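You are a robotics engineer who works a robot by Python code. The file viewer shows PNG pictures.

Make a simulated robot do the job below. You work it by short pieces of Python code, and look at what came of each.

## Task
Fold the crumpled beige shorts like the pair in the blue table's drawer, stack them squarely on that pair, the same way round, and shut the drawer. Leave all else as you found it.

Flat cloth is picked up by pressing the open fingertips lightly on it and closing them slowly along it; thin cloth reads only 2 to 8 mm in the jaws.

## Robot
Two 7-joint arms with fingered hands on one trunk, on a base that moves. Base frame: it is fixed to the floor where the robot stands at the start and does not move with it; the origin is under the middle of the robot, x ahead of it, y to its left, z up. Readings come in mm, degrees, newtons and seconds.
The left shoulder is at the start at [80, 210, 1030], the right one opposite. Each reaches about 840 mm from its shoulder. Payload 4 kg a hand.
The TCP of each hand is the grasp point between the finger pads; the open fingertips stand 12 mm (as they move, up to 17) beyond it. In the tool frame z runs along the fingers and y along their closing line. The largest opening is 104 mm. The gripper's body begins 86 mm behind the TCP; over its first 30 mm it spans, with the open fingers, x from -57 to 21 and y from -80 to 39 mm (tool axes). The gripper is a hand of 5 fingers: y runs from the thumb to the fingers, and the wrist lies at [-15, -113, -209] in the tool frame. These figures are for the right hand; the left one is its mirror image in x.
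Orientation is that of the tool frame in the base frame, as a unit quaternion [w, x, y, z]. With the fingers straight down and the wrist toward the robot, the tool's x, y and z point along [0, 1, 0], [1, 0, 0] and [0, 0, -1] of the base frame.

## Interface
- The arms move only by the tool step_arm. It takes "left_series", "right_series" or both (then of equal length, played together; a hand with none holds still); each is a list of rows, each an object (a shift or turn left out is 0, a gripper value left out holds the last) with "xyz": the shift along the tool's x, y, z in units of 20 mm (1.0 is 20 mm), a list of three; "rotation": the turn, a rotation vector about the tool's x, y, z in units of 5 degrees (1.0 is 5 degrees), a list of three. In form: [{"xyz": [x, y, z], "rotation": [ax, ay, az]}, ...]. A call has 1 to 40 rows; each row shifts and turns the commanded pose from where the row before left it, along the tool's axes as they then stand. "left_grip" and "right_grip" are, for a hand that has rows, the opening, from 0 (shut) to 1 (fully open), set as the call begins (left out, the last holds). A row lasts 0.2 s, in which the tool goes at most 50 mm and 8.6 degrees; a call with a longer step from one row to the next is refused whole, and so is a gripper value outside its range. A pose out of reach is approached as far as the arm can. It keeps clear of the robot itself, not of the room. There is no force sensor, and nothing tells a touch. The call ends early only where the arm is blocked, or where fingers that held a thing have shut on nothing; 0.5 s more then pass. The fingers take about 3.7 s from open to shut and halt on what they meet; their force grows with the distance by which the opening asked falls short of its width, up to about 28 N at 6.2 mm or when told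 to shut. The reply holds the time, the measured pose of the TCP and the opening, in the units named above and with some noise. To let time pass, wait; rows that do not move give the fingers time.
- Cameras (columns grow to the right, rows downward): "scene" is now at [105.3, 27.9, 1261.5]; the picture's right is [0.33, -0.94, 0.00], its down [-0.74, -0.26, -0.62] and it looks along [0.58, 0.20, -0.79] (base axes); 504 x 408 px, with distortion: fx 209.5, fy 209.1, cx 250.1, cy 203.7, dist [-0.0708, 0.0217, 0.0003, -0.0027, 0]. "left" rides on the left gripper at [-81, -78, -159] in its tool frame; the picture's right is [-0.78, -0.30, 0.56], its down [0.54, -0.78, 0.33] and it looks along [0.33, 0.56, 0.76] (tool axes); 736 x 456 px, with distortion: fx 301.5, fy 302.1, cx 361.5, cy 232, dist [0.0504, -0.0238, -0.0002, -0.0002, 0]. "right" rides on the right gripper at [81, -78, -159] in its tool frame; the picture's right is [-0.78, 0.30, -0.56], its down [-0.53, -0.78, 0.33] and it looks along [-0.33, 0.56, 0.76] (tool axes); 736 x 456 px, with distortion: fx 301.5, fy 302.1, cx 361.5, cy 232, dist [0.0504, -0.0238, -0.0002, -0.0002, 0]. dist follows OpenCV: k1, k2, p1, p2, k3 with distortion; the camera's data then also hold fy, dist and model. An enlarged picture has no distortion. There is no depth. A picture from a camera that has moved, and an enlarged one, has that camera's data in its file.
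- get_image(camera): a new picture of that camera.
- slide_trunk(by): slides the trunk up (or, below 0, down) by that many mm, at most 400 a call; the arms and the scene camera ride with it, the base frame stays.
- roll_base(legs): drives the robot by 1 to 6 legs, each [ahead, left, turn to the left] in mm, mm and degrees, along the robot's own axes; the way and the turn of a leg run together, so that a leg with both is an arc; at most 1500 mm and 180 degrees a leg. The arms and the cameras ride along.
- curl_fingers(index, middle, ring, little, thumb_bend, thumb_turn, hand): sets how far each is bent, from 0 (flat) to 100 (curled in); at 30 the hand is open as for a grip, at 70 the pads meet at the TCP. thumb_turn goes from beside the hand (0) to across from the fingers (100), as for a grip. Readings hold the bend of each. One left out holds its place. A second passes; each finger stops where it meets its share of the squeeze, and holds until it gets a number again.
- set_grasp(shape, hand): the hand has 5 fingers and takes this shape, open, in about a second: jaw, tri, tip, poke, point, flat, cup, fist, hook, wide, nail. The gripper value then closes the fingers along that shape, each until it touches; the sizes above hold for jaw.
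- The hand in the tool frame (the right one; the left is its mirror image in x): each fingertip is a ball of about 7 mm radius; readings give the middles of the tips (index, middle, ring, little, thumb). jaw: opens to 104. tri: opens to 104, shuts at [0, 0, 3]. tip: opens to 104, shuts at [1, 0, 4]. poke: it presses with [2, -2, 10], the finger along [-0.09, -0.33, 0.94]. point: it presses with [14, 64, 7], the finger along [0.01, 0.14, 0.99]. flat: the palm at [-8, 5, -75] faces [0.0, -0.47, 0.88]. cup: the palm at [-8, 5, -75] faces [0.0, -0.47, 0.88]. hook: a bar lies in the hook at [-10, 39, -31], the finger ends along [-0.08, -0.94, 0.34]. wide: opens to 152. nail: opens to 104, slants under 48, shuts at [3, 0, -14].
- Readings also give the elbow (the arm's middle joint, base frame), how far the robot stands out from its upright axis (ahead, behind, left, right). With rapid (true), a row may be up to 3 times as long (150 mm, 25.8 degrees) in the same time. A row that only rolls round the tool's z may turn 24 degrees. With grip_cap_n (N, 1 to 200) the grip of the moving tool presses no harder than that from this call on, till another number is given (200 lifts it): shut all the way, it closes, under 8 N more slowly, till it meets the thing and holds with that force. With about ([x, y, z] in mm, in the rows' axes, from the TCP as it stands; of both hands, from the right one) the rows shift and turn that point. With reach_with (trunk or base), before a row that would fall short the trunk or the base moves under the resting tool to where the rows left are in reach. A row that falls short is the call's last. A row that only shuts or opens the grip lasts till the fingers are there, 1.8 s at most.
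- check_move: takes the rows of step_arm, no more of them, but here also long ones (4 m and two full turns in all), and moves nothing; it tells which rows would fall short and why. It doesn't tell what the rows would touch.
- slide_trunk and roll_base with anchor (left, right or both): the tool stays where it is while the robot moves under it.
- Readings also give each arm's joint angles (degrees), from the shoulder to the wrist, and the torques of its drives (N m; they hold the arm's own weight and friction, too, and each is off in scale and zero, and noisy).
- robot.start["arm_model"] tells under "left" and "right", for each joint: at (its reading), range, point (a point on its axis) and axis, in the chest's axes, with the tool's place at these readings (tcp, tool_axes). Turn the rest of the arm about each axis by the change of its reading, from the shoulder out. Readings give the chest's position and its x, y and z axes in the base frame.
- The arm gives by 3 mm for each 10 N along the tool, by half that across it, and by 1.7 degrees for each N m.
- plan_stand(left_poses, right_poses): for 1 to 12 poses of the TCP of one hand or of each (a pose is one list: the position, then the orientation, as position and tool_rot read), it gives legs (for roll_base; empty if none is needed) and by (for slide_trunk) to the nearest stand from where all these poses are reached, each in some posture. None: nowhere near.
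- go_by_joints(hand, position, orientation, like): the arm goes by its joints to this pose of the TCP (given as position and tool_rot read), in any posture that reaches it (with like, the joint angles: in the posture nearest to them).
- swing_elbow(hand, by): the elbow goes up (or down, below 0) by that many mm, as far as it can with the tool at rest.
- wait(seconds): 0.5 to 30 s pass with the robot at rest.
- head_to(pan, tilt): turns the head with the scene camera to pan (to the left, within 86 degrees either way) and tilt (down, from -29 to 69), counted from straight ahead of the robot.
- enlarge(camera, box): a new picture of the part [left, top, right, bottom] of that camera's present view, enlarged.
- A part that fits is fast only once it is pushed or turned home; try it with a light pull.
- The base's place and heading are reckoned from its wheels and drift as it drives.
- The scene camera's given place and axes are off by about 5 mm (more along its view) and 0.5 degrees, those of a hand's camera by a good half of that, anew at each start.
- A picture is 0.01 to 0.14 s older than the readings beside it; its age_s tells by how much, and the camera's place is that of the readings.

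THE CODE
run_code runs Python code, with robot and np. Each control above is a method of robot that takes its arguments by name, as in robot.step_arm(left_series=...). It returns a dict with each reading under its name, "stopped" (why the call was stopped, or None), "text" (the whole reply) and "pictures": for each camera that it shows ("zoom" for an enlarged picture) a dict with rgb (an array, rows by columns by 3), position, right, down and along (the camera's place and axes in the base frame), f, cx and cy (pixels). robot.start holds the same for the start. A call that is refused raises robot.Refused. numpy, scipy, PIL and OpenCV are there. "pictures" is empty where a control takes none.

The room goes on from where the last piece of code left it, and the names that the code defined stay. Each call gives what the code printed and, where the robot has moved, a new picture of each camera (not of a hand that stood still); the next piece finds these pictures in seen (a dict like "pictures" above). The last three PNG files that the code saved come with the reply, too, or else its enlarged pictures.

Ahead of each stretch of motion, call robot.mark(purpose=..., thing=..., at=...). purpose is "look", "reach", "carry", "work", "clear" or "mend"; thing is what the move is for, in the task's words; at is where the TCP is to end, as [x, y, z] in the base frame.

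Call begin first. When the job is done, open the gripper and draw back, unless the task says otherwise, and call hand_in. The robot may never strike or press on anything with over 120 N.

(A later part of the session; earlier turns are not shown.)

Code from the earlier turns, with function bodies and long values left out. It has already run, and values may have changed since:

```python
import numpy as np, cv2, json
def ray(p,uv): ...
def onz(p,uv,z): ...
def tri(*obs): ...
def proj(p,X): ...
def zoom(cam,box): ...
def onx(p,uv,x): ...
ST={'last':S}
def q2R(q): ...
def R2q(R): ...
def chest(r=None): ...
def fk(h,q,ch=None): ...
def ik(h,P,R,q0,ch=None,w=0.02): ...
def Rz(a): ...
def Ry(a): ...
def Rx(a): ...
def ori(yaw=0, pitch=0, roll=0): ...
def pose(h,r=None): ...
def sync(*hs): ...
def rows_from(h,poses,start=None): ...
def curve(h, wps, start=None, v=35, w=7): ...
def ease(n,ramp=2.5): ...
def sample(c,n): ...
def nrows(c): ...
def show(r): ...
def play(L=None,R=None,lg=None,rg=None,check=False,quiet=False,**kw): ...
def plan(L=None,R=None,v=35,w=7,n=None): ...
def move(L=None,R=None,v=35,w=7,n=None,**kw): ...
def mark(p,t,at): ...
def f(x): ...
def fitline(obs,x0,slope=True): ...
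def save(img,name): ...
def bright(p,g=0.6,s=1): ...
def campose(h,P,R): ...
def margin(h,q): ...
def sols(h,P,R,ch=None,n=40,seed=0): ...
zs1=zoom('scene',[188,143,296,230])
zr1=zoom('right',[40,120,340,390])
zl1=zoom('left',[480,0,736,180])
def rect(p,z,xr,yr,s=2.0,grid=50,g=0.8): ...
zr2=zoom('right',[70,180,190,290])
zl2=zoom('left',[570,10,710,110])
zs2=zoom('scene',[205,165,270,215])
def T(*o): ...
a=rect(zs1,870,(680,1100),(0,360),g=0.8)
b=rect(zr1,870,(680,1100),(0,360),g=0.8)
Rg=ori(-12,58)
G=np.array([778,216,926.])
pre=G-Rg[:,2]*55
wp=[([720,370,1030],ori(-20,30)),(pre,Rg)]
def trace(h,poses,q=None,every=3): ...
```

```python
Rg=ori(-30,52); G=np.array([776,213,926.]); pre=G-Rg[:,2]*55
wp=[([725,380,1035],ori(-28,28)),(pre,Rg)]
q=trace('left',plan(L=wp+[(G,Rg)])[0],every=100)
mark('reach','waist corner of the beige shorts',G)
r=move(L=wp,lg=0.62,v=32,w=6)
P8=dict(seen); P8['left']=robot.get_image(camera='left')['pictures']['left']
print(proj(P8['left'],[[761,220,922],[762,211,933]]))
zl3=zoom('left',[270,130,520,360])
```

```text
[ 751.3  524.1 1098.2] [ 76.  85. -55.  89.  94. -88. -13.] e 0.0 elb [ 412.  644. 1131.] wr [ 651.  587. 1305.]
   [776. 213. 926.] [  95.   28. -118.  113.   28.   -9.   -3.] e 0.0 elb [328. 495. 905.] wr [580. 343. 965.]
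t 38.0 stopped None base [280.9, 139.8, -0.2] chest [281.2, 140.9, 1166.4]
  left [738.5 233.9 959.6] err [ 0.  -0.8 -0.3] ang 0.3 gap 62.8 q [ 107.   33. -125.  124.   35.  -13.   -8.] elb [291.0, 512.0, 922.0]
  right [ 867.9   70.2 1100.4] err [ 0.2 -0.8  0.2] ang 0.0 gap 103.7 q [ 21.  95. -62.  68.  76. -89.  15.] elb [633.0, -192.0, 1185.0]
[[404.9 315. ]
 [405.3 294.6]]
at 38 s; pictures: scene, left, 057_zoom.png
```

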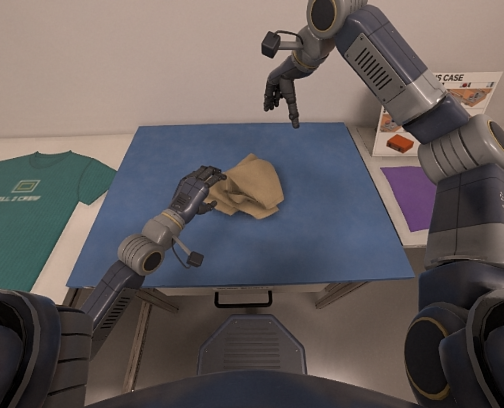

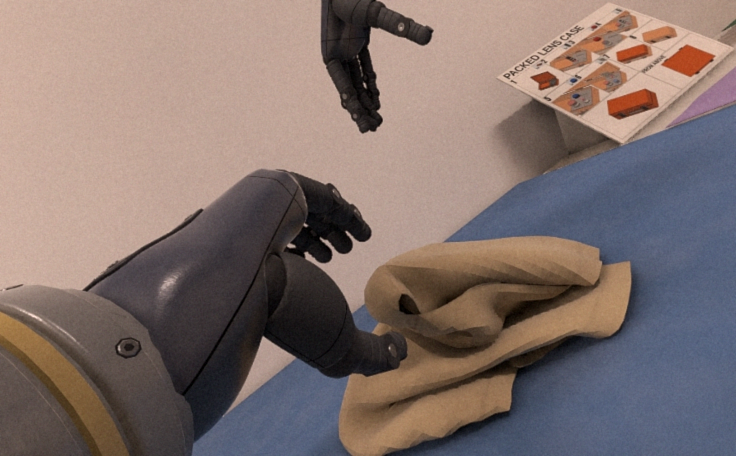

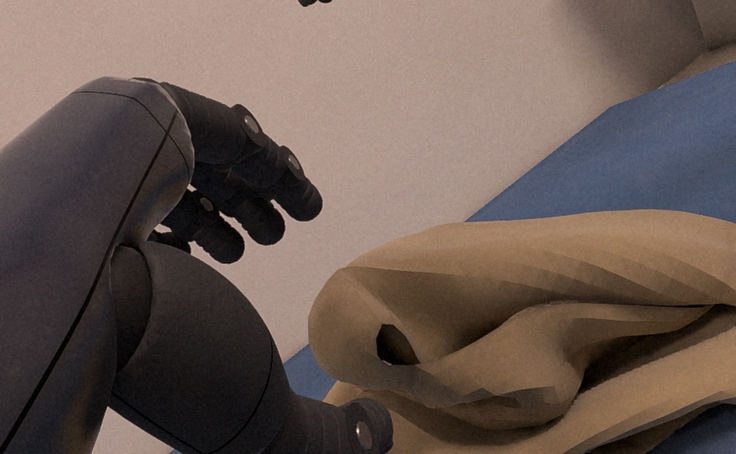

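```python
G=np.array([779,214,924.])
r=move(L=[(G,Rg)],v=18,quiet=True)
r=play(L=[(G,Rg)]*8,lg=0)
print(r['left_fingertips'],r['left_bend'])
zl3=zoom('left',[270,170,500,360])
```

```text
t 44.0 stopped None base [280.9, 139.8, -0.2] chest [281.4, 140.6, 1166.0]
  left [779.3 213.2 923.5] err [ 0.3 -0.8 -0.5] ang 0.3 gap 0.0 q [  94.   28. -117.  112.   31.   -9.   -7.] elb [329.0, 496.0, 904.0]
  right [ 867.9   69.9 1100.2] err [ 0.2 -1.1  0. ] ang 0.0 gap 103.7 q [ 21.  95. -62.  68.  76. -89.  15.] elb [633.0, -193.0, 1184.0]
[[-6.9, 3.7, 5.0], [13.6, 1.9, 5.7], [27.0, -0.1, 0.5], [42.3, 1.2, -12.0], [0.1, -10.7, 3.5]] [68.0, 71.0, 72.0, 72.0, 69.0, 100.0]
at 44 s; pictures: scene, left, 061_zoom.png
```

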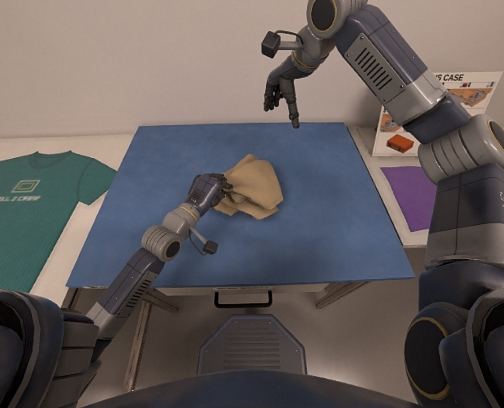

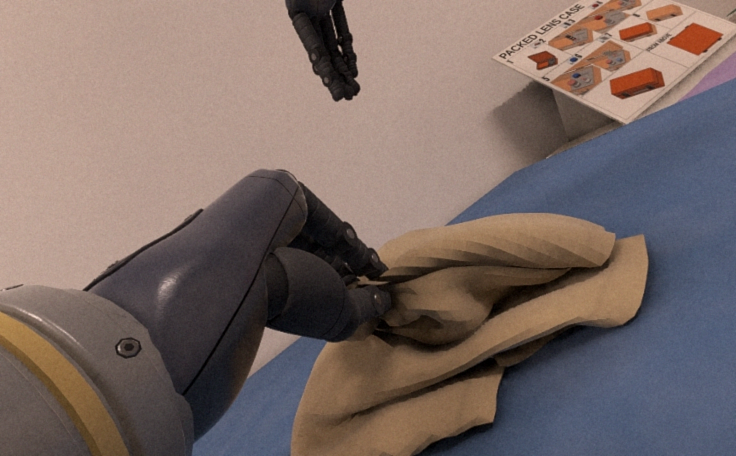

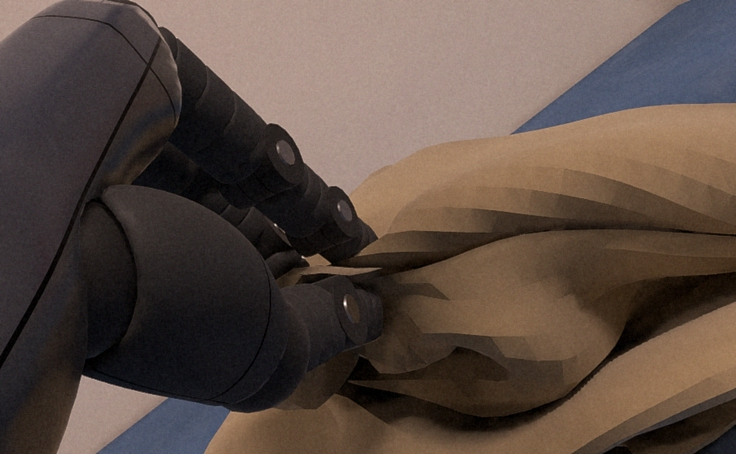

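```python
wl=[([790,220,1050],ori(-28,46)),([830,270,1330],ori(-20,35))]
wr=[([770,-130,1080],ori(45,35))]
move(L=wl,R=wr,check=True,v=24)
mark('work','beige shorts (lift to unfurl)',wl[-1][0])
r=move(L=wl,R=wr,v=24)
print(r['left_fingertips'],r['left_bend'])
```

```text
every row is in reach
left fingertips at the last pose, as now bent (base frame): [[832.0, 260.0, 1328.0], [837.0, 279.0, 1327.0], [838.0, 294.0, 1330.0], [838.0, 310.0, 1341.0], [823.0, 271.0, 1320.0]]
right fingertips at the last pose, as now bent (base frame): [[801.0, -92.0, 1110.0], [814.0, -103.0, 1110.0], [824.0, -117.0, 1113.0], [826.0, -136.0, 1128.0], [737.0, -165.0, 1044.0]]
t 48.8 stopped None base [280.9, 139.8, -0.2] chest [281.6, 139.9, 1166.0]
  left [ 829.   269.1 1329.4] err [-1.  -0.9 -0.6] ang 0.4 gap 0.0 q [ 33.  97. -31.  93.  57. -88.  26.] elb [604.0, 523.0, 1187.0]
  right [ 769.9 -131.7 1079.9] err [-0.1 -1.7 -0.1] ang 0.4 gap 103.7 q [ 72.  53. -44. 101.  97. -76. -34.] elb [417.0, -292.0, 972.9]
[[-6.9, 3.7, 5.0], [13.0, 0.4, 4.2], [27.3, -1.2, -0.2], [42.3, 1.2, -12.0], [0.1, -10.7, 3.5]] [69.0, 71.0, 72.0, 72.0, 69.0, 100.0]
at 49 s; pictures: scene, right, left
```

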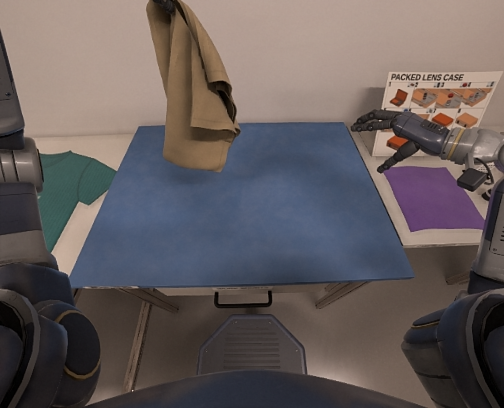

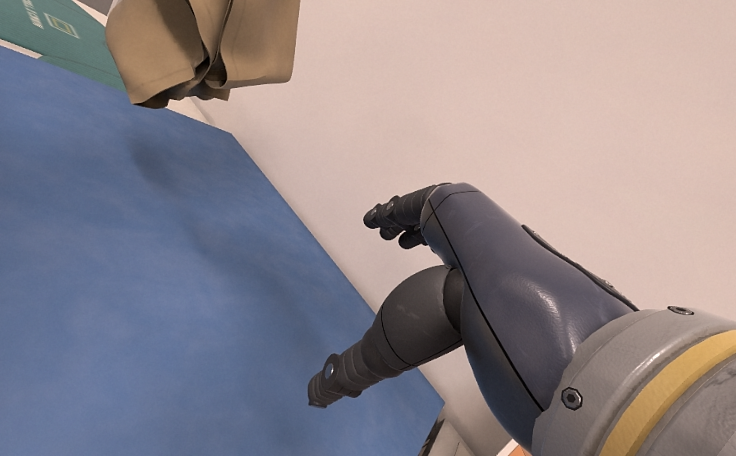

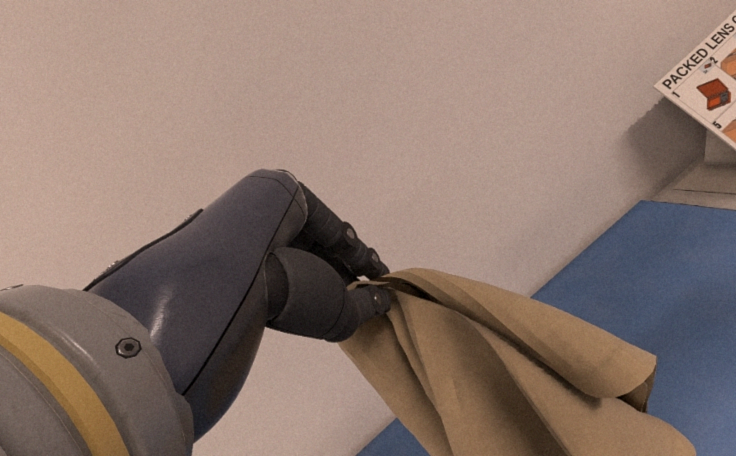

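```python
P9=dict(seen)
zs1=zoom('scene',[120,0,270,185]); save(bright(zs1,0.7,2.2),'a.png')
zr1=zoom('right',[95,0,315,130]); save(bright(zr1,0.7,1.6),'b.png')
zl1=zoom('left',[330,230,736,456]); save(bright(zl1,0.7,1.6),'c.png')
```

```text
at 53 s; pictures: a.png, b.png, c.png
```

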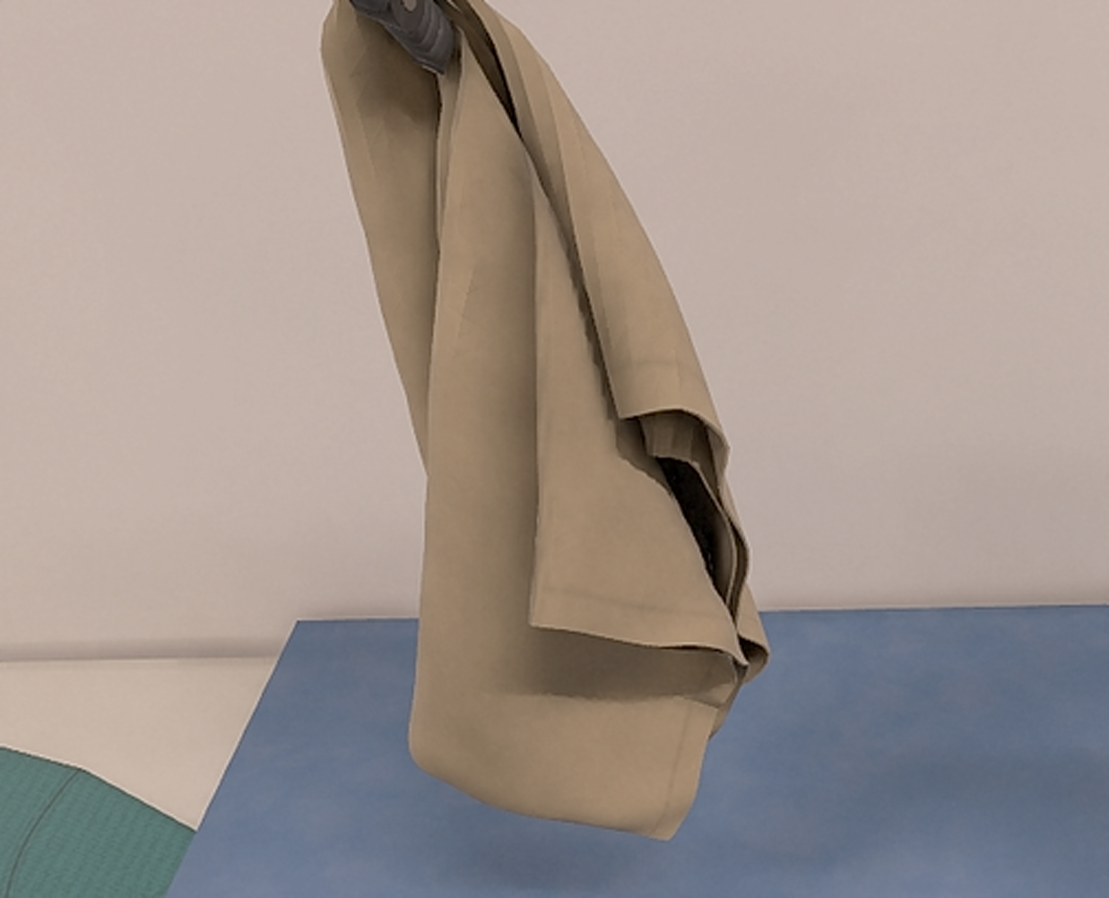

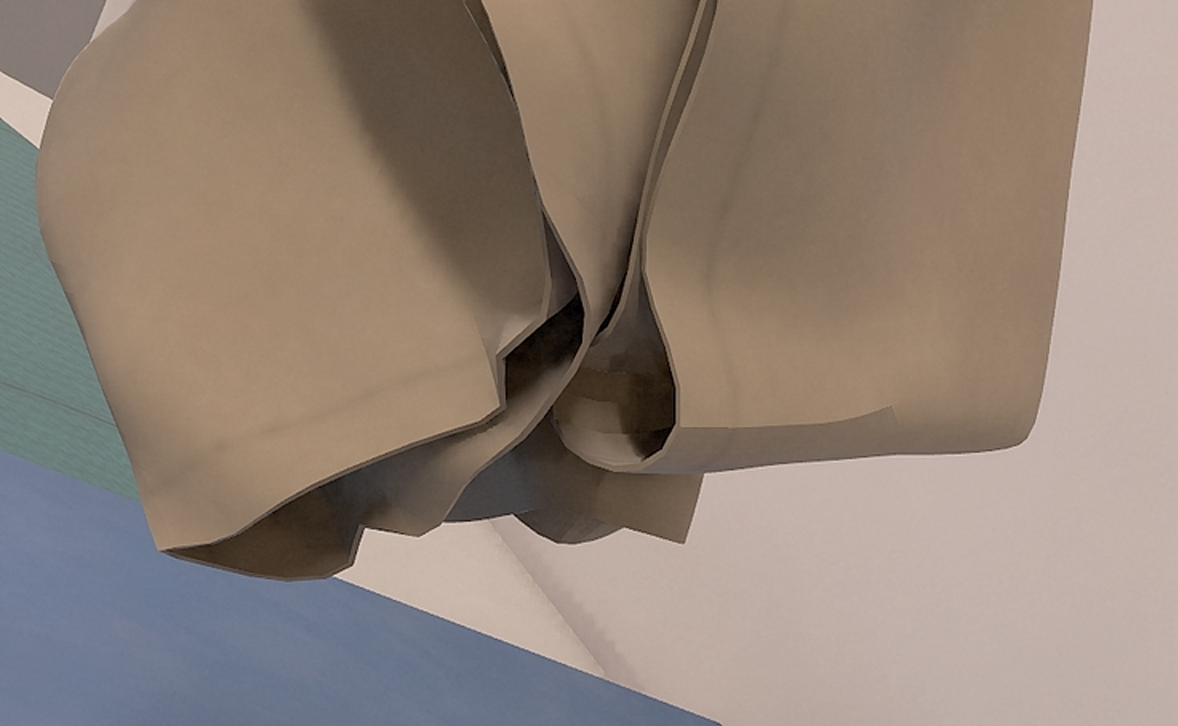

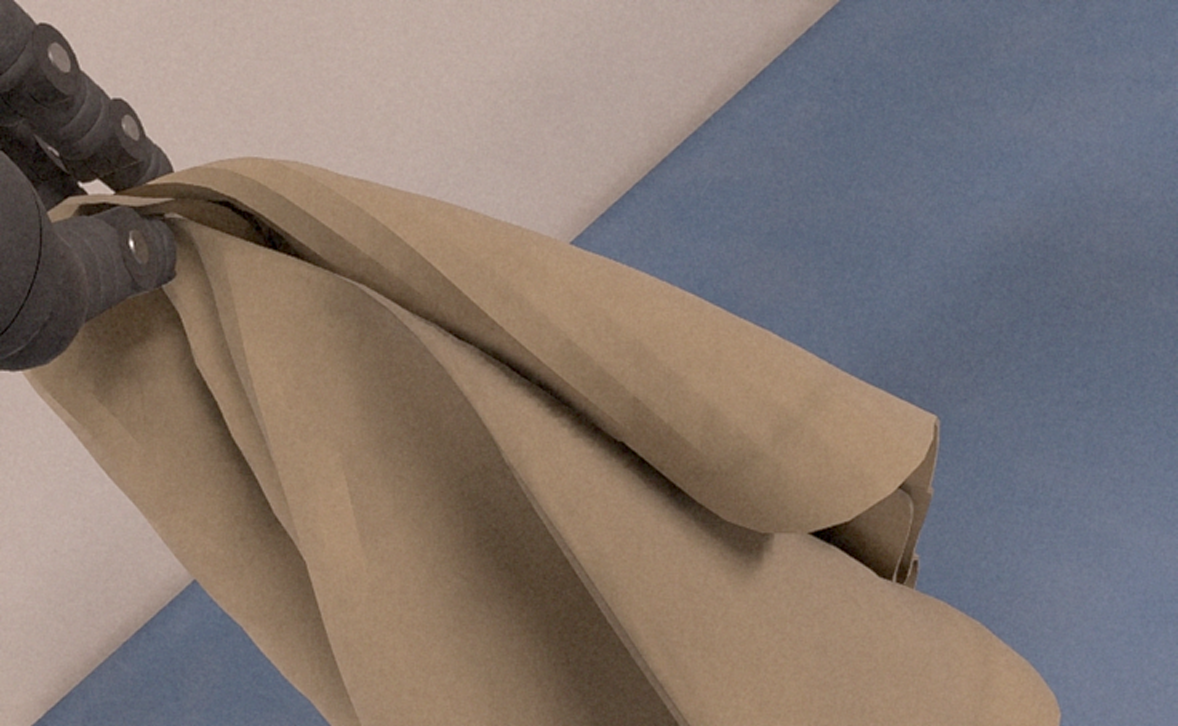

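```python
wl=[([830,310,1350],ori(-120,28))]
wr=[([830,60,1020],ori(70,48))]
a,b=plan(L=wl,R=wr,v=24,w=5)
play(a,b,check=True)
trace('left',a,every=100);trace('right',b,every=100)
mark('reach','waist corner of the beige shorts',wr[-1][0])
r=play(a,b)
```

```text
left hand would fall short: row 16, 17, 18, 19, 20, 21, 22 (row 16: the arm would meet the robot's body; short by 2.0 mm and 3.0 degrees; no clear posture reaches the last pose from here; it does with the base 100.0 mm ahead and 0.0 to the left and the trunk moved by 150.0; with reach_with the robot looks for a place from which the rows are in reach)
left fingertips at the last pose, as now bent (base frame): [[820.0, 308.0, 1348.0], [838.0, 299.0, 1346.0], [853.0, 296.0, 1349.0], [867.0, 291.0, 1361.0], [833.0, 316.0, 1341.0]]
right fingertips at the last pose, as now bent (base frame): [[838.0, 100.0, 1061.0], [855.0, 95.0, 1061.0], [870.0, 87.0, 1063.0], [878.0, 67.0, 1074.0], [817.0, 23.0, 974.0]]
   [ 830.   270.4 1330.2] [ 33.  97. -30.  92.  59. -87.  24.] e 0.0 elb [ 604.  521. 1185.] wr [ 637.  360. 1437.]
   [ 830.  310. 1350.] [  28.  115.  -71.   27.  162. -113.  -71.] e 96.3 elb [ 592.  496. 1286.] wr [ 849.  469. 1440.]
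   [ 770.6 -128.2 1079.4] [ 72.  53. -44. 101.  96. -75. -35.] e 0.0 elb [ 420. -293.  971.] wr [ 631. -290. 1185.]
   [ 830.   60. 1020.] [ 43.  45. -47.  83. 107. -65. -62.] e 0.0 elb [ 501. -219.  944.] wr [ 765. -163. 1076.]
t 58.0 stopped None base [280.9, 139.8, -0.2] chest [282.2, 140.4, 1165.7]
  left [ 828.8  296.6 1343.4] err [ -1.2 -13.4  -6.6] ang 31.6 gap 0.0 q [  21.  111.  -15.   22.   98. -113.  -54.] elb [624.0, 457.0, 1256.0]
  right [ 812.9    5.4 1036.4] err [-17.1 -54.6  16.4] ang 8.0 gap 103.7 q [ 53.  45. -47.  92. 102. -68. -52.] elb [470.0, -238.0, 943.0]
at 58 s; pictures: scene, right, left
```

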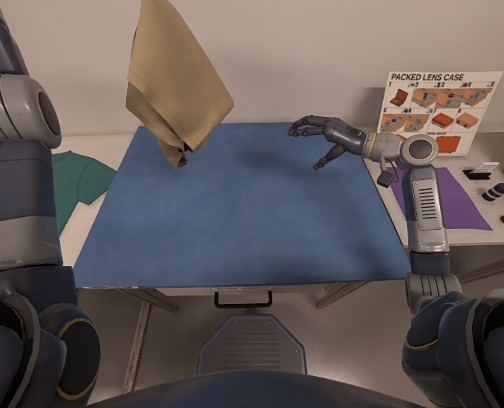

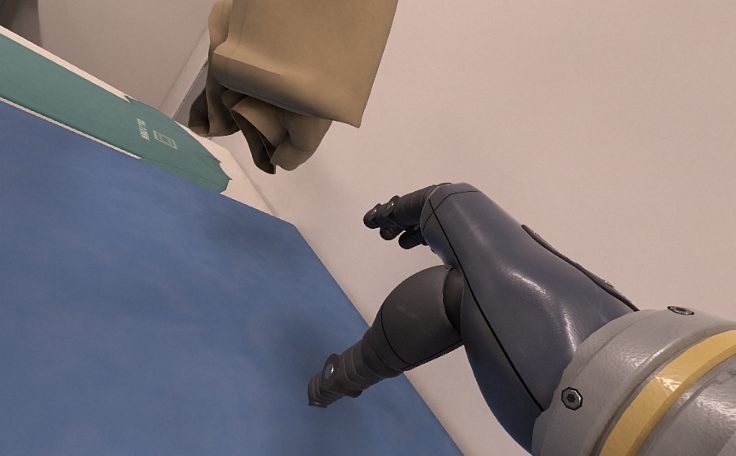

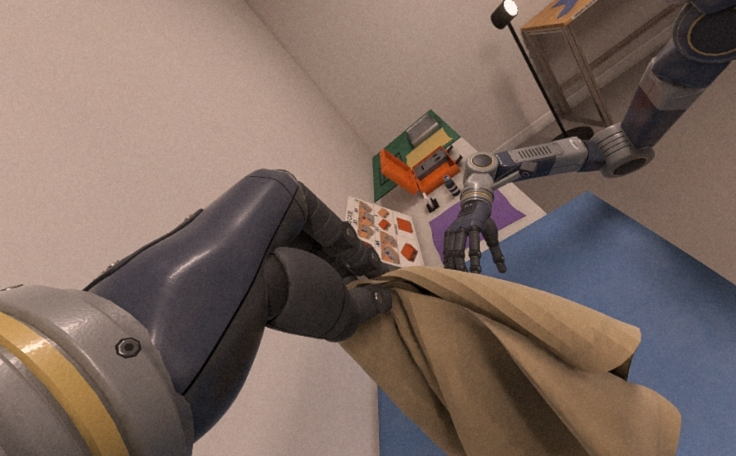

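```python
sync()
def safe(L=None,R=None,**kw):
    a={}
    if L is not None: a['left_series']=rows_from('left',L)
    if R is not None: a['right_series']=rows_from('right',R)
    t=robot.check_move(**a)['text']
    if not t.startswith('every row is in reach'):
        print(t); raise RuntimeError('not in reach')
    return play(L,R,**kw)
def go(L=None,R=None,v=35,w=7,n=None,**kw):
    a,b=plan(L,R,v,w,n); return safe(a,b,**kw)
def pics():
    return {c:robot.get_image(camera=c)['pictures'][c] for c in ('scene','left','right')}
zs1=zoom('scene',[110,0,260,185]); save(bright(zs1,0.7,2.2),'a.png')
zr1=zoom('right',[160,0,420,190]); save(bright(zr1,0.7,1.6),'b.png')
```

```text
at 60 s; pictures: a.png, b.png
```

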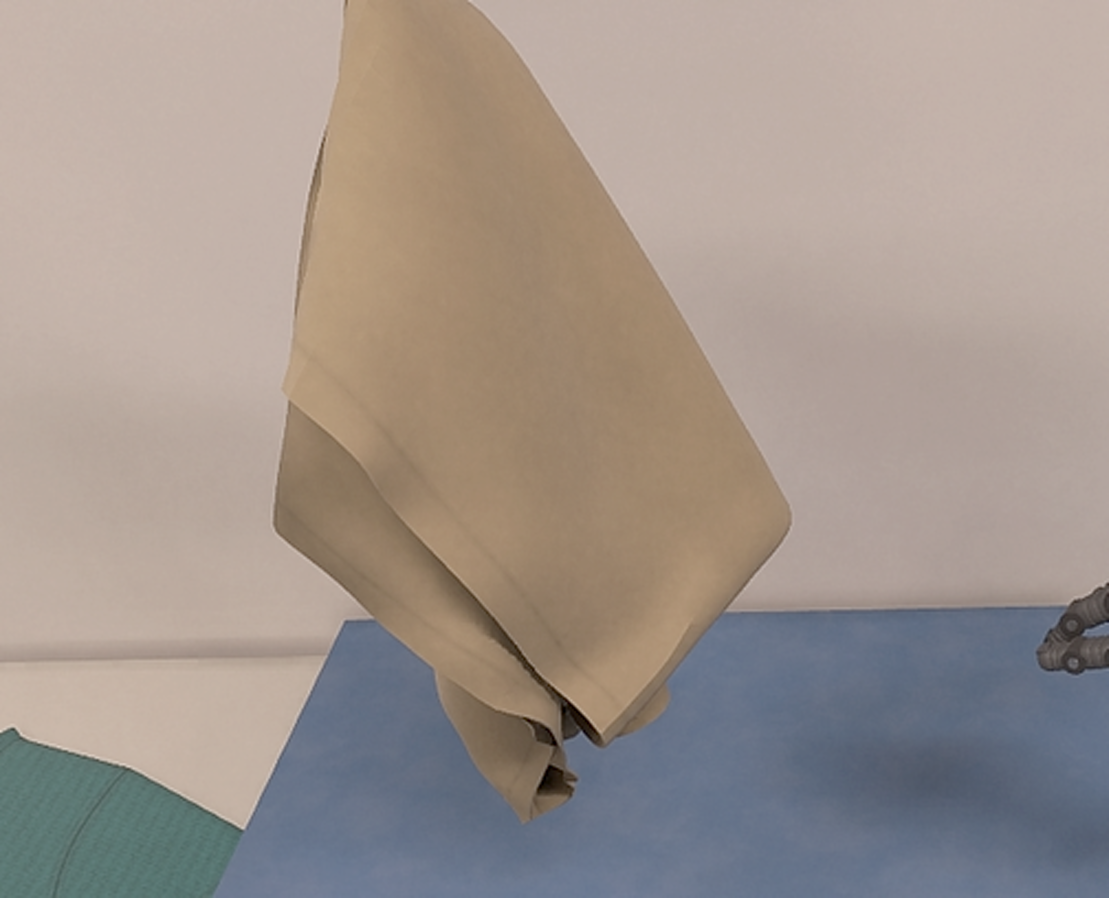

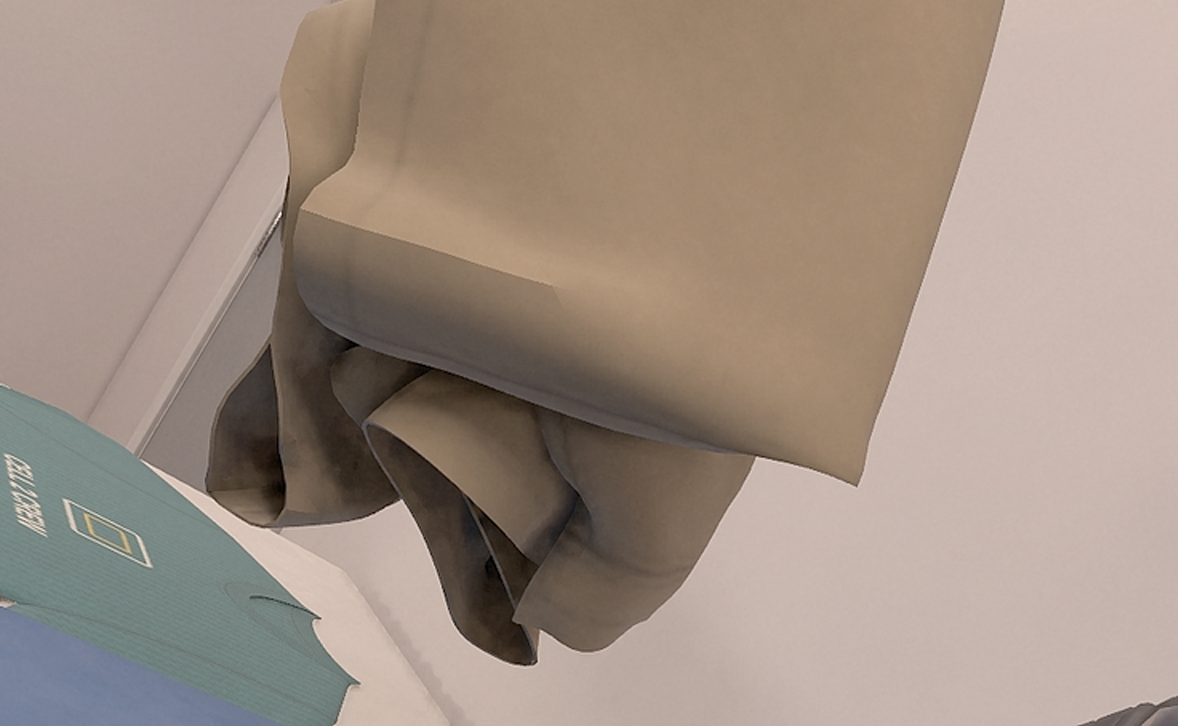

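```python
P10=pics()
print('hem outer (front leg)',T((zs1,(600,738),2.2),(zr1,(302,208),1.6)))
print('fold corner',T((zs1,(790,520),2.2),(zr1,(858,485),1.6)))
print('hem outer (back leg)',T((zs1,(525,822),2.2),(zr1,(208,492),1.6)))
pl,Rl=pose('left'); yaw=np.degrees(np.arctan2(Rl[1,2],Rl[0,2])); print(pl,yaw,np.degrees(np.arccos(-Rl[2,2])))
def moved(p,Rm,t0,t1):
    q=dict(p); q['position']=Rm@(p['position']-t0)+t1
    for k in ('right','down','along'): q[k]=Rm@p[k]
    return q
old=moved(P9['right'],Rz(yaw+20),np.array([829,269.1,1329.4]),pl)
olds=moved(P9['scene'],Rz(yaw+20),np.array([829,269.1,1329.4]),pl)
print('check back leg',tri((old,(130,103)),(zr1,(208/1.6,492/1.6))))
for uv in [(535,660),(515,620),(600,650),(370,425)]:
    print(uv,tri((old,(228,100)),(zr1,(uv[0]/1.6,uv[1]/1.6))),tri((old,(206,100)),(zr1,(uv[0]/1.6,uv[1]/1.6))))
    o,v=ray(zr1,(uv[0]/1.6,uv[1]/1.6)); pts=[o+v*d for d in (350,400,450,500)]
    print('    ',pts,(proj(zs1,pts)*2.2).ravel())
save(bright(dict(rgb=P9['right']['rgb'][:140,90:320]),0.7,4),'a.png')
```

```text
hem outer (front leg) (array([ 736.8,  263.5, 1097.2]), [3.6, 3.6])
fold corner (array([ 865.8,  178.2, 1129.1]), [3.4, 3.4])
hem outer (back leg) (array([ 768.5,  331.1, 1008.1]), [2.3, 2.3])
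[ 828.8  296.6 1343.4] -85.69635007124535 29.967826675328375
check back leg (array([ 769.5,  330.7, 1008.3]), [1.5, 1.5])
(535, 660) (array([ 848.2,  233.2, 1042.8]), [10.6, 10.6]) (array([ 859.2,  257.1, 1030.4]), [2.4, 2.4])
     [array([ 827. ,  197.5, 1039.1]), array([ 850.1,  241.1, 1031. ]), array([ 873.2,  284.7, 1022.9]), array([ 896.3,  328.3, 1014.8])] [765.3 704.9 694.8 690.3 629.2 676.8 567.9 664.2]
(515, 620) (array([ 836.2,  235.4, 1048. ]), [8.3, 8.3]) (array([ 845.9,  258.7, 1036.3]), [0.2, 0.2])
     [array([ 818.4,  203. , 1045.2]), array([ 840.2,  247.3, 1037.9]), array([ 862.1,  291.7, 1030.7]), array([ 883.9,  336.1, 1023.5])] [753.6 706.2 680.4 691.5 612.1 677.8 548.  664.9]
(600, 650) (array([ 862.4,  231.9, 1048.1]), [2.2, 2.2]) (array([ 873.9,  255.8, 1035.9]), [6.8, 6.8])
     [array([ 839.3,  192.8, 1051.7]), array([ 864.1,  235.7, 1045.4]), array([ 889. ,  278.6, 1039.1]), array([ 913.8,  321.6, 1032.8])] [773.  672.7 702.9 654.7 637.4 638.  576.3 622.3]
(370, 425) (array([ 774.9,  245.3, 1067.8]), [3.4, 3.4]) (array([ 779.5,  266. , 1058.8]), [4.0, 4.0])
     [array([ 768. ,  225.6, 1066.3]), array([ 782.7,  273.2, 1062.1]), array([ 797.4,  320.8, 1057.8]), array([ 812.1,  368.4, 1053.6])] [698.5 737.2 611.3 724.5 528.2 712.4 448.8 700.9]
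at 60 s; pictures: a.png
```

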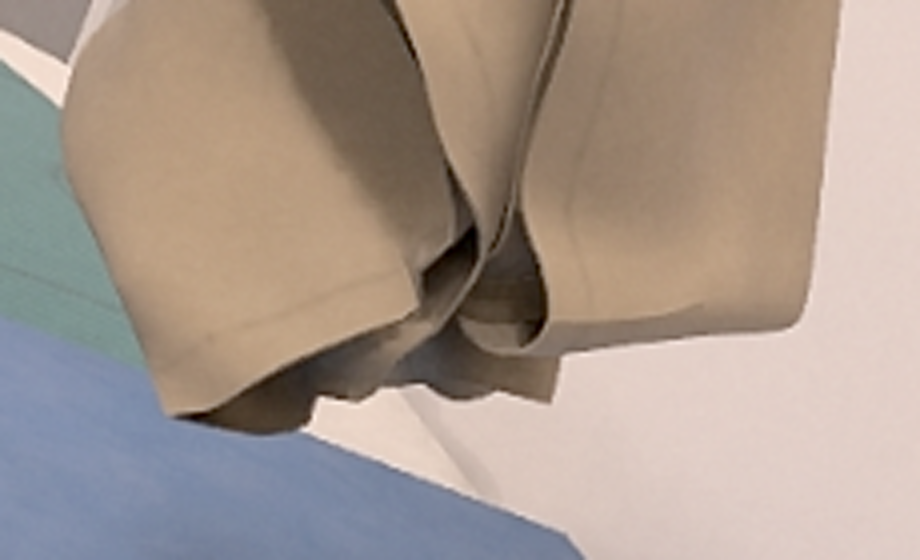

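```python
def zy(z,y):
    z=np.array(z,float);z/=np.linalg.norm(z);y=np.array(y,float);y-=z*(y@z);y/=np.linalg.norm(y)
    return np.stack([np.cross(y,z),y,z],1)
Rs=zy([0.15,1,-0.12],[1,-0.15,0.1])
pre=np.array([848,135,1052.])
a,b=plan(R=[(pre,Rs)],v=25,w=7)
trace('right',b,every=4)
mark('reach','waist corner of the beige shorts',[862,245,1045])
r=safe(None,b,rg=0.8)
P11=pics()
zr2=zoom('right',[150,40,520,380]); save(bright(zr2,0.6,1.6),'a.png')
```

```text
[ 813.5    7.5 1036.6] [ 52.  45. -47.  91. 101. -67. -51.] e 0.0 elb [ 473. -238.  942.] wr [ 723. -203. 1105.]
   [ 823.5   44.5 1041.1] [ 49.  41. -49.  92.  99. -57. -29.] e 0.0 elb [ 473. -221.  930.] wr [ 726. -170. 1082.]
   [ 834.6   85.6 1046.1] [ 45.  37. -52.  94.  91. -45.  -0.] e 0.0 elb [ 469. -203.  918.] wr [ 721. -123. 1062.]
   [ 845.8  126.8 1051. ] [ 39.  33. -53.  97.  72. -35.  38.] e 0.0 elb [ 470. -178.  906.] wr [ 709.  -69. 1051.]
   [ 848.  135. 1052.] [ 37.  32. -52.  98.  66. -35.  47.] e 0.0 elb [ 470. -171.  904.] wr [ 706.  -57. 1051.]
t 63.5 stopped None base [280.9, 139.8, -0.2] chest [282.3, 140.8, 1166.3]
  left [ 829.1  296.5 1343.4] err [ 0.3 -0.1  0. ] ang 0.0 gap 0.0 q [  21.  111.  -15.   22.   98. -113.  -54.] elb [624.0, 457.0, 1256.0]
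  right [ 847.3  135.9 1051.9] err [-0.7  0.9 -0.1] ang 0.4 gap 84.2 q [ 39.  34. -56.  98.  68. -33.  48.] elb [470.0, -181.0, 910.0]
at 63 s; pictures: scene, right, a.png
```

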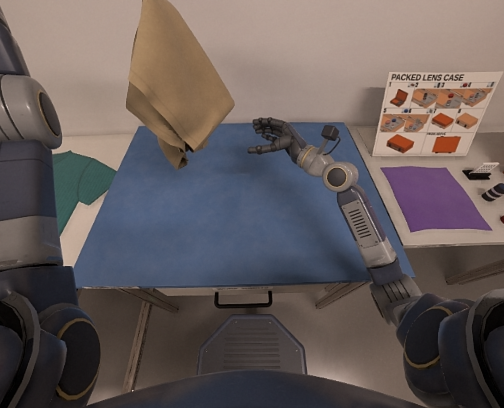

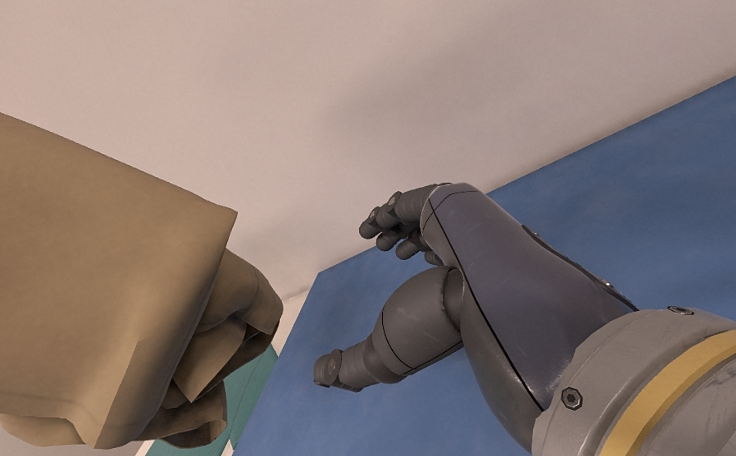

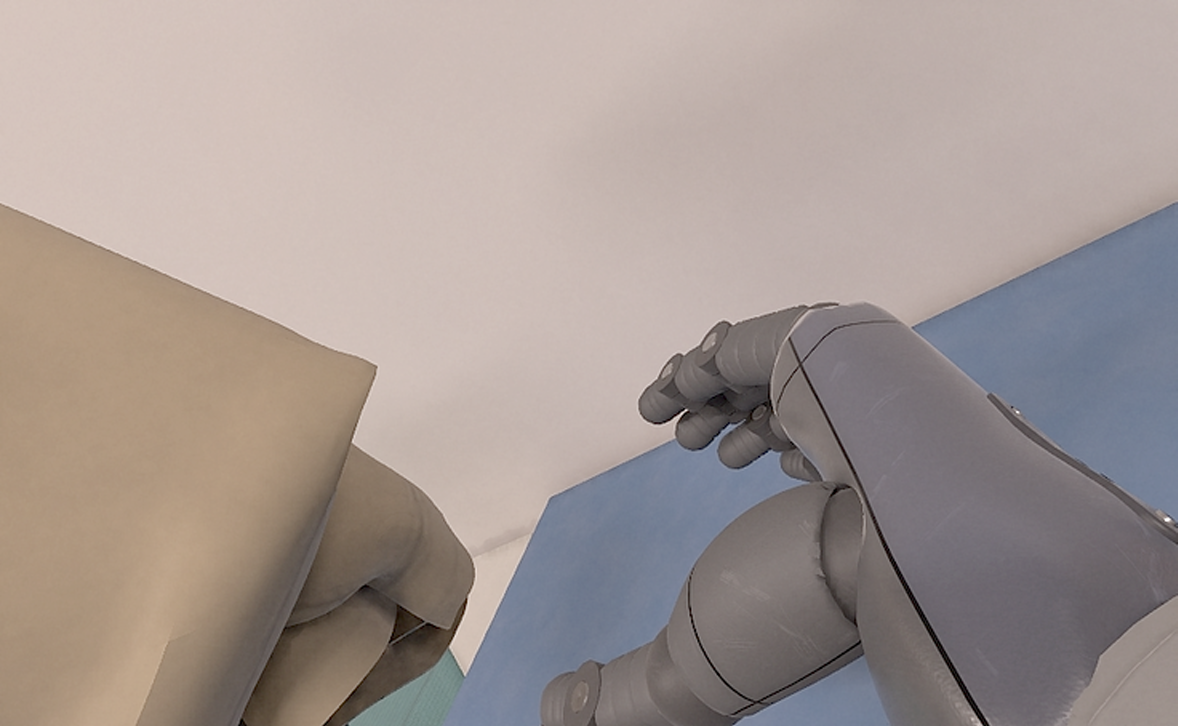

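```python
zr3=zoom('right',[150,235,300,430]); 
im=bright(zr3,0.55,2); save(im,'a.png')
print('corner',T((zr2,(447,628),1.6),(zr1,(515,620),1.6)))
print('crease top',T((zr2,(365,585),1.6),(zr1,(580,500),1.6)))
print('lobe',T((zr2,(473,575),1.6),(zr1,(600,650),1.6)))
print('fold corner',T((zr2,(377,366),1.6),(zr1,(858,485),1.6)))
print('centre',tri((P11['right'],(173,378)),(zr1,(370/1.6,425/1.6))),tri((P11['right'],(190,402)),(zr1,(465/1.6,495/1.6))))
print('far corner',T((zr2,(467,600),1.6),(zr1,(535,660),1.6)))
```

```text
corner (array([ 846.9,  265. , 1035.9]), [1.9, 1.9])
crease top (array([ 834. ,  244.4, 1081.1]), [0.8, 0.8])
lobe (array([ 862.2,  239.5, 1046.2]), [3.7, 3.7])
fold corner (array([ 867.7,  179.9, 1132.1]), [1.6, 1.6])
centre (array([ 802.5,  354.2, 1060.4]), [7.3, 7.3]) (array([ 772.8,  185. , 1078.4]), [12.6, 12.6])
far corner (array([ 874.6,  292.1, 1022.5]), [2.4, 2.4])
at 63 s; pictures: a.png
```

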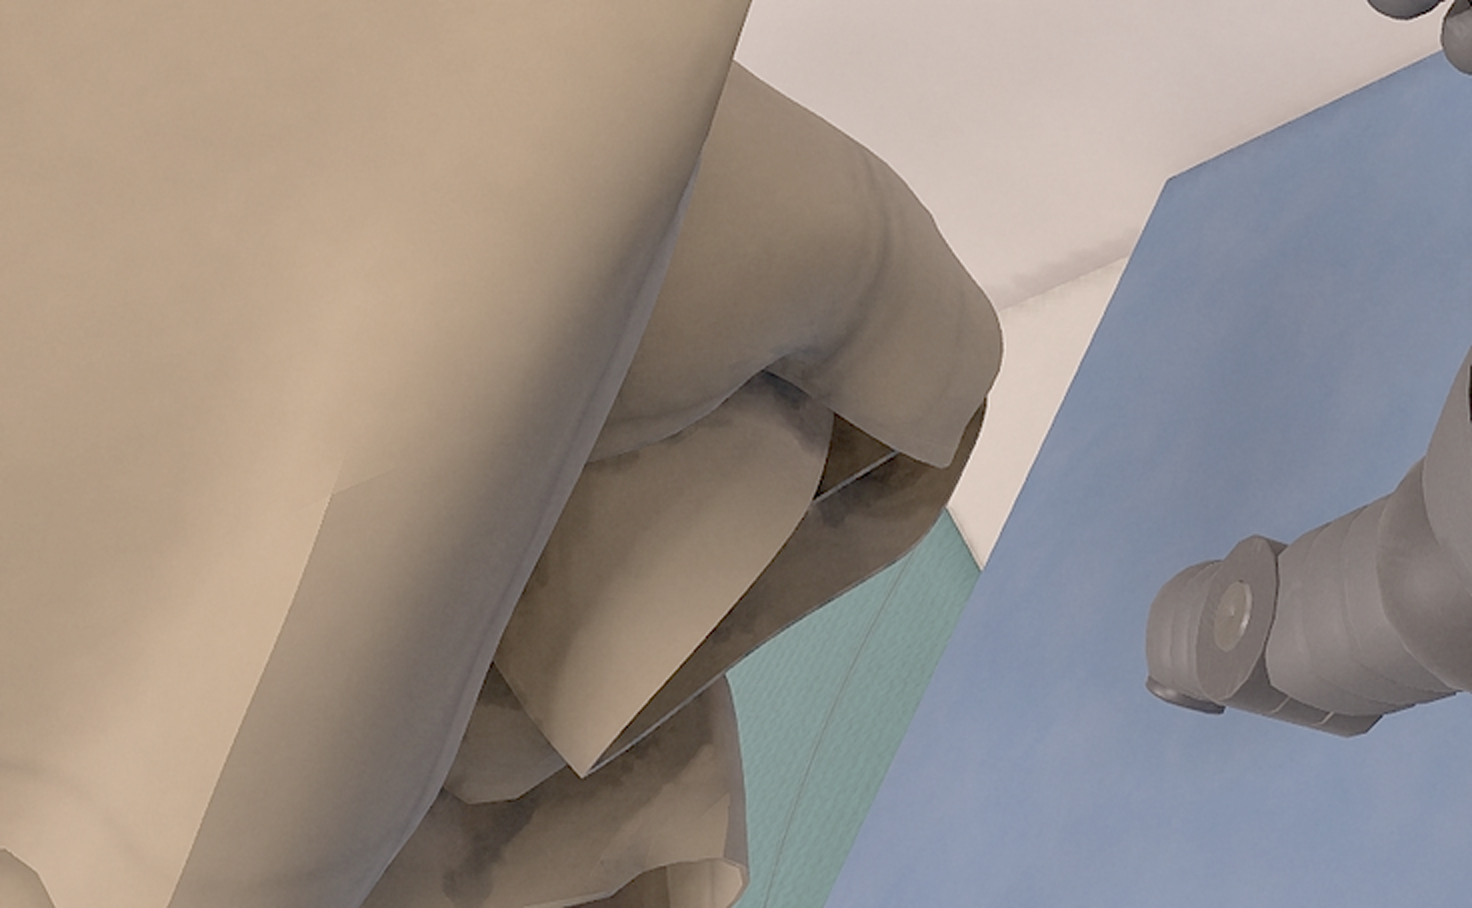

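```python
print('corner2',T((zr3,(582,775),2),(zr1,(370,425),1.6)),T((zr3,(815,500),2),(zr1,(465,495),1.6)))
Rs2=zy([0.1,1,0.05],[1,-0.1,0.1])
G=np.array([858,250,1053.])
mark('reach','waist corner of the beige shorts',G)
r=go(R=[(G-Rs2[:,2]*45,Rs2),(G,Rs2)],v=14,rg=0.48)
zr3=zoom('right',[230,160,450,380]); save(bright(zr3,0.55,1.6),'a.png')
```

```text
corner2 (array([ 777.1,  261. , 1064.6]), [2.2, 2.2]) (array([ 819.2,  262. , 1059. ]), [6.9, 6.9])
t 66.6 stopped None base [280.9, 139.8, -0.2] chest [282.4, 141.2, 1165.4]
  left [ 828.4  296.9 1343.2] err [-0.4  0.3 -0.2] ang 0.0 gap 0.0 q [  21.  111.  -15.   22.   98. -113.  -54.] elb [624.0, 457.0, 1255.0]
  right [ 857.2  250.8 1051.7] err [-0.8  0.8 -1.3] ang 0.4 gap 49.5 q [ 16.  35. -52.  86.  64. -15.  52.] elb [509.0, -129.0, 912.0]
at 67 s; pictures: scene, right, a.png
```

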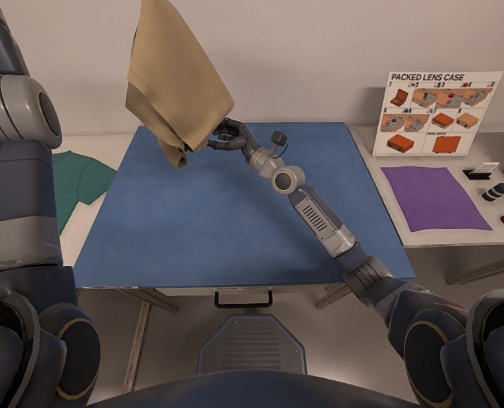

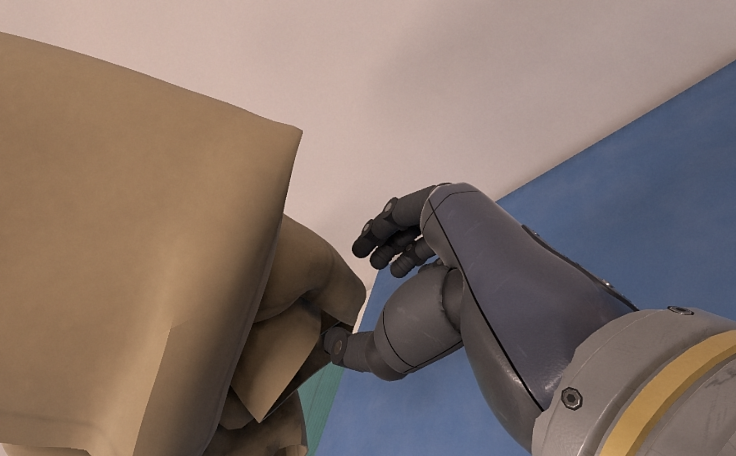

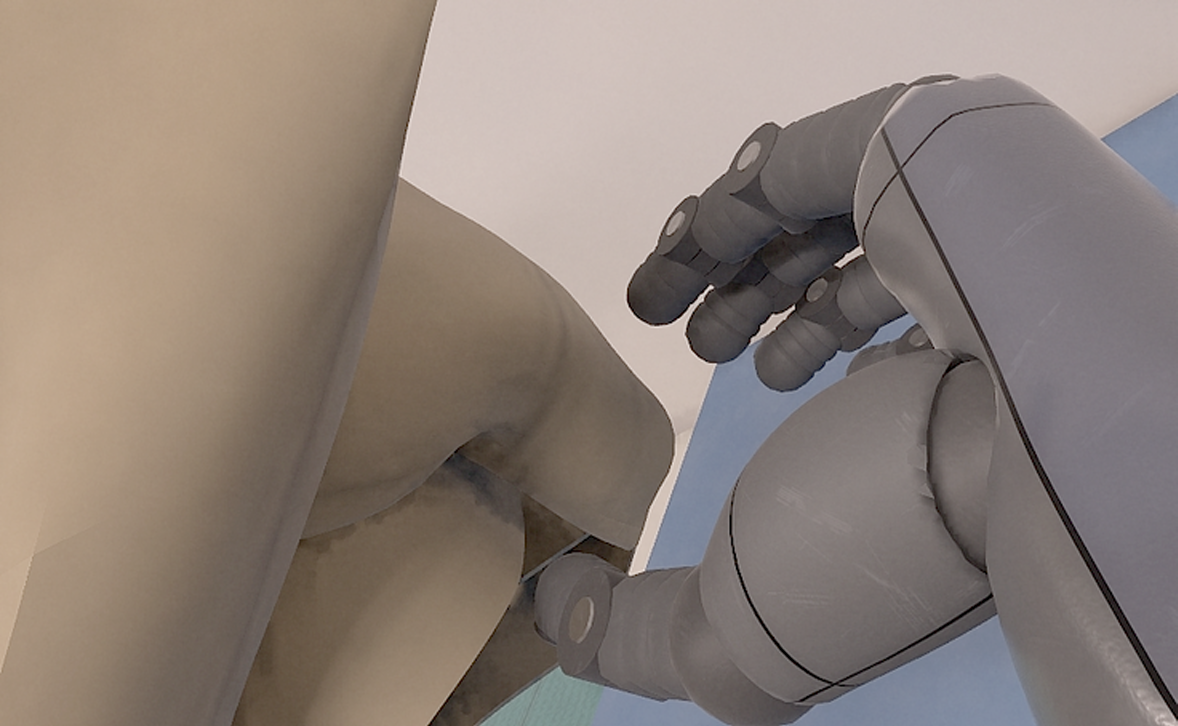

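```python
print('corner',T((zr2,(447,628),1.6),(zr1,(515,620),1.6),(zr3,(632,549),1.6)),T((zr2,(447,628),1.6),(zr3,(632,549),1.6)))
print('crease top',T((zr2,(365,585),1.6),(zr1,(580,500),1.6),(zr3,(455,452),1.6)))
print('lobe',T((zr2,(473,575),1.6),(zr1,(600,650),1.6),(zr3,(672,450),1.6)),T((zr2,(473,575),1.6),(zr3,(672,450),1.6)))
p,R=pose('right'); tips=[p+R@np.array(t) for t in ST['last']['right_fingertips']]; print(np.array(tips)); print(proj(zr3,tips+[p])*1.6)
```

```text
corner (array([ 847.7,  270. , 1034.6]), [0.7, 3.3, 2.7]) (array([ 852.5,  284.8, 1028.5]), [0.5, 0.5])
crease top (array([ 835.6,  251.9, 1080.1]), [0.7, 2.6, 3.0])
lobe (array([ 865.8,  253. , 1042.3]), [0.8, 7.3, 6.6]) (array([ 881.4,  287.7, 1027.4]), [1.5, 1.5])
[[ 888.4  251.  1061.4]
 [ 890.6  252.  1044.2]
 [ 893.   248.2 1027.8]
 [ 895.2  236.3 1012. ]
 [ 824.8  257.4 1048.5]]
[[652.9 279.4]
 [715.  320.9]
 [785.3 348.9]
 [877.4 363.3]
 [573.1 595. ]
 [640.3 424.7]]
at 67 s; pictures: none, as the robot has not moved
```

```python
G=np.array([861,264,1051.])
mark('reach','waist corner of the beige shorts',G)
r=go(R=[(G,Rs2)],v=10,quiet=True)
r=play(R=[(G,Rs2)]*6,rg=0)
print(r['right_fingertips'],r['right_bend'])
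zr4=zoom('right',[230,160,450,380]); save(bright(zr4,0.55,1.6),'a.png')
```

```text
t 71.2 stopped None base [280.9, 139.8, -0.2] chest [282.4, 141.2, 1165.4]
  left [ 828.4  297.  1343.2] err [-0.4  0.4 -0.2] ang 0.0 gap 0.0 q [  21.  111.  -15.   22.   98. -113.  -54.] elb [624.0, 457.0, 1255.0]
  right [ 860.1  264.5 1050.2] err [-0.9  0.5 -0.8] ang 0.4 gap 0.0 q [ 13.  35. -50.  84.  62. -14.  54.] elb [514.0, -120.0, 913.0]
[[6.5, 4.9, 5.3], [-13.9, 3.2, 4.4], [-26.5, -0.1, 0.3], [-42.9, 2.9, -12.5], [0.3, -6.5, 4.9]] [67.0, 71.0, 72.0, 72.0, 70.0, 100.0]
at 71 s; pictures: scene, right, a.png
```

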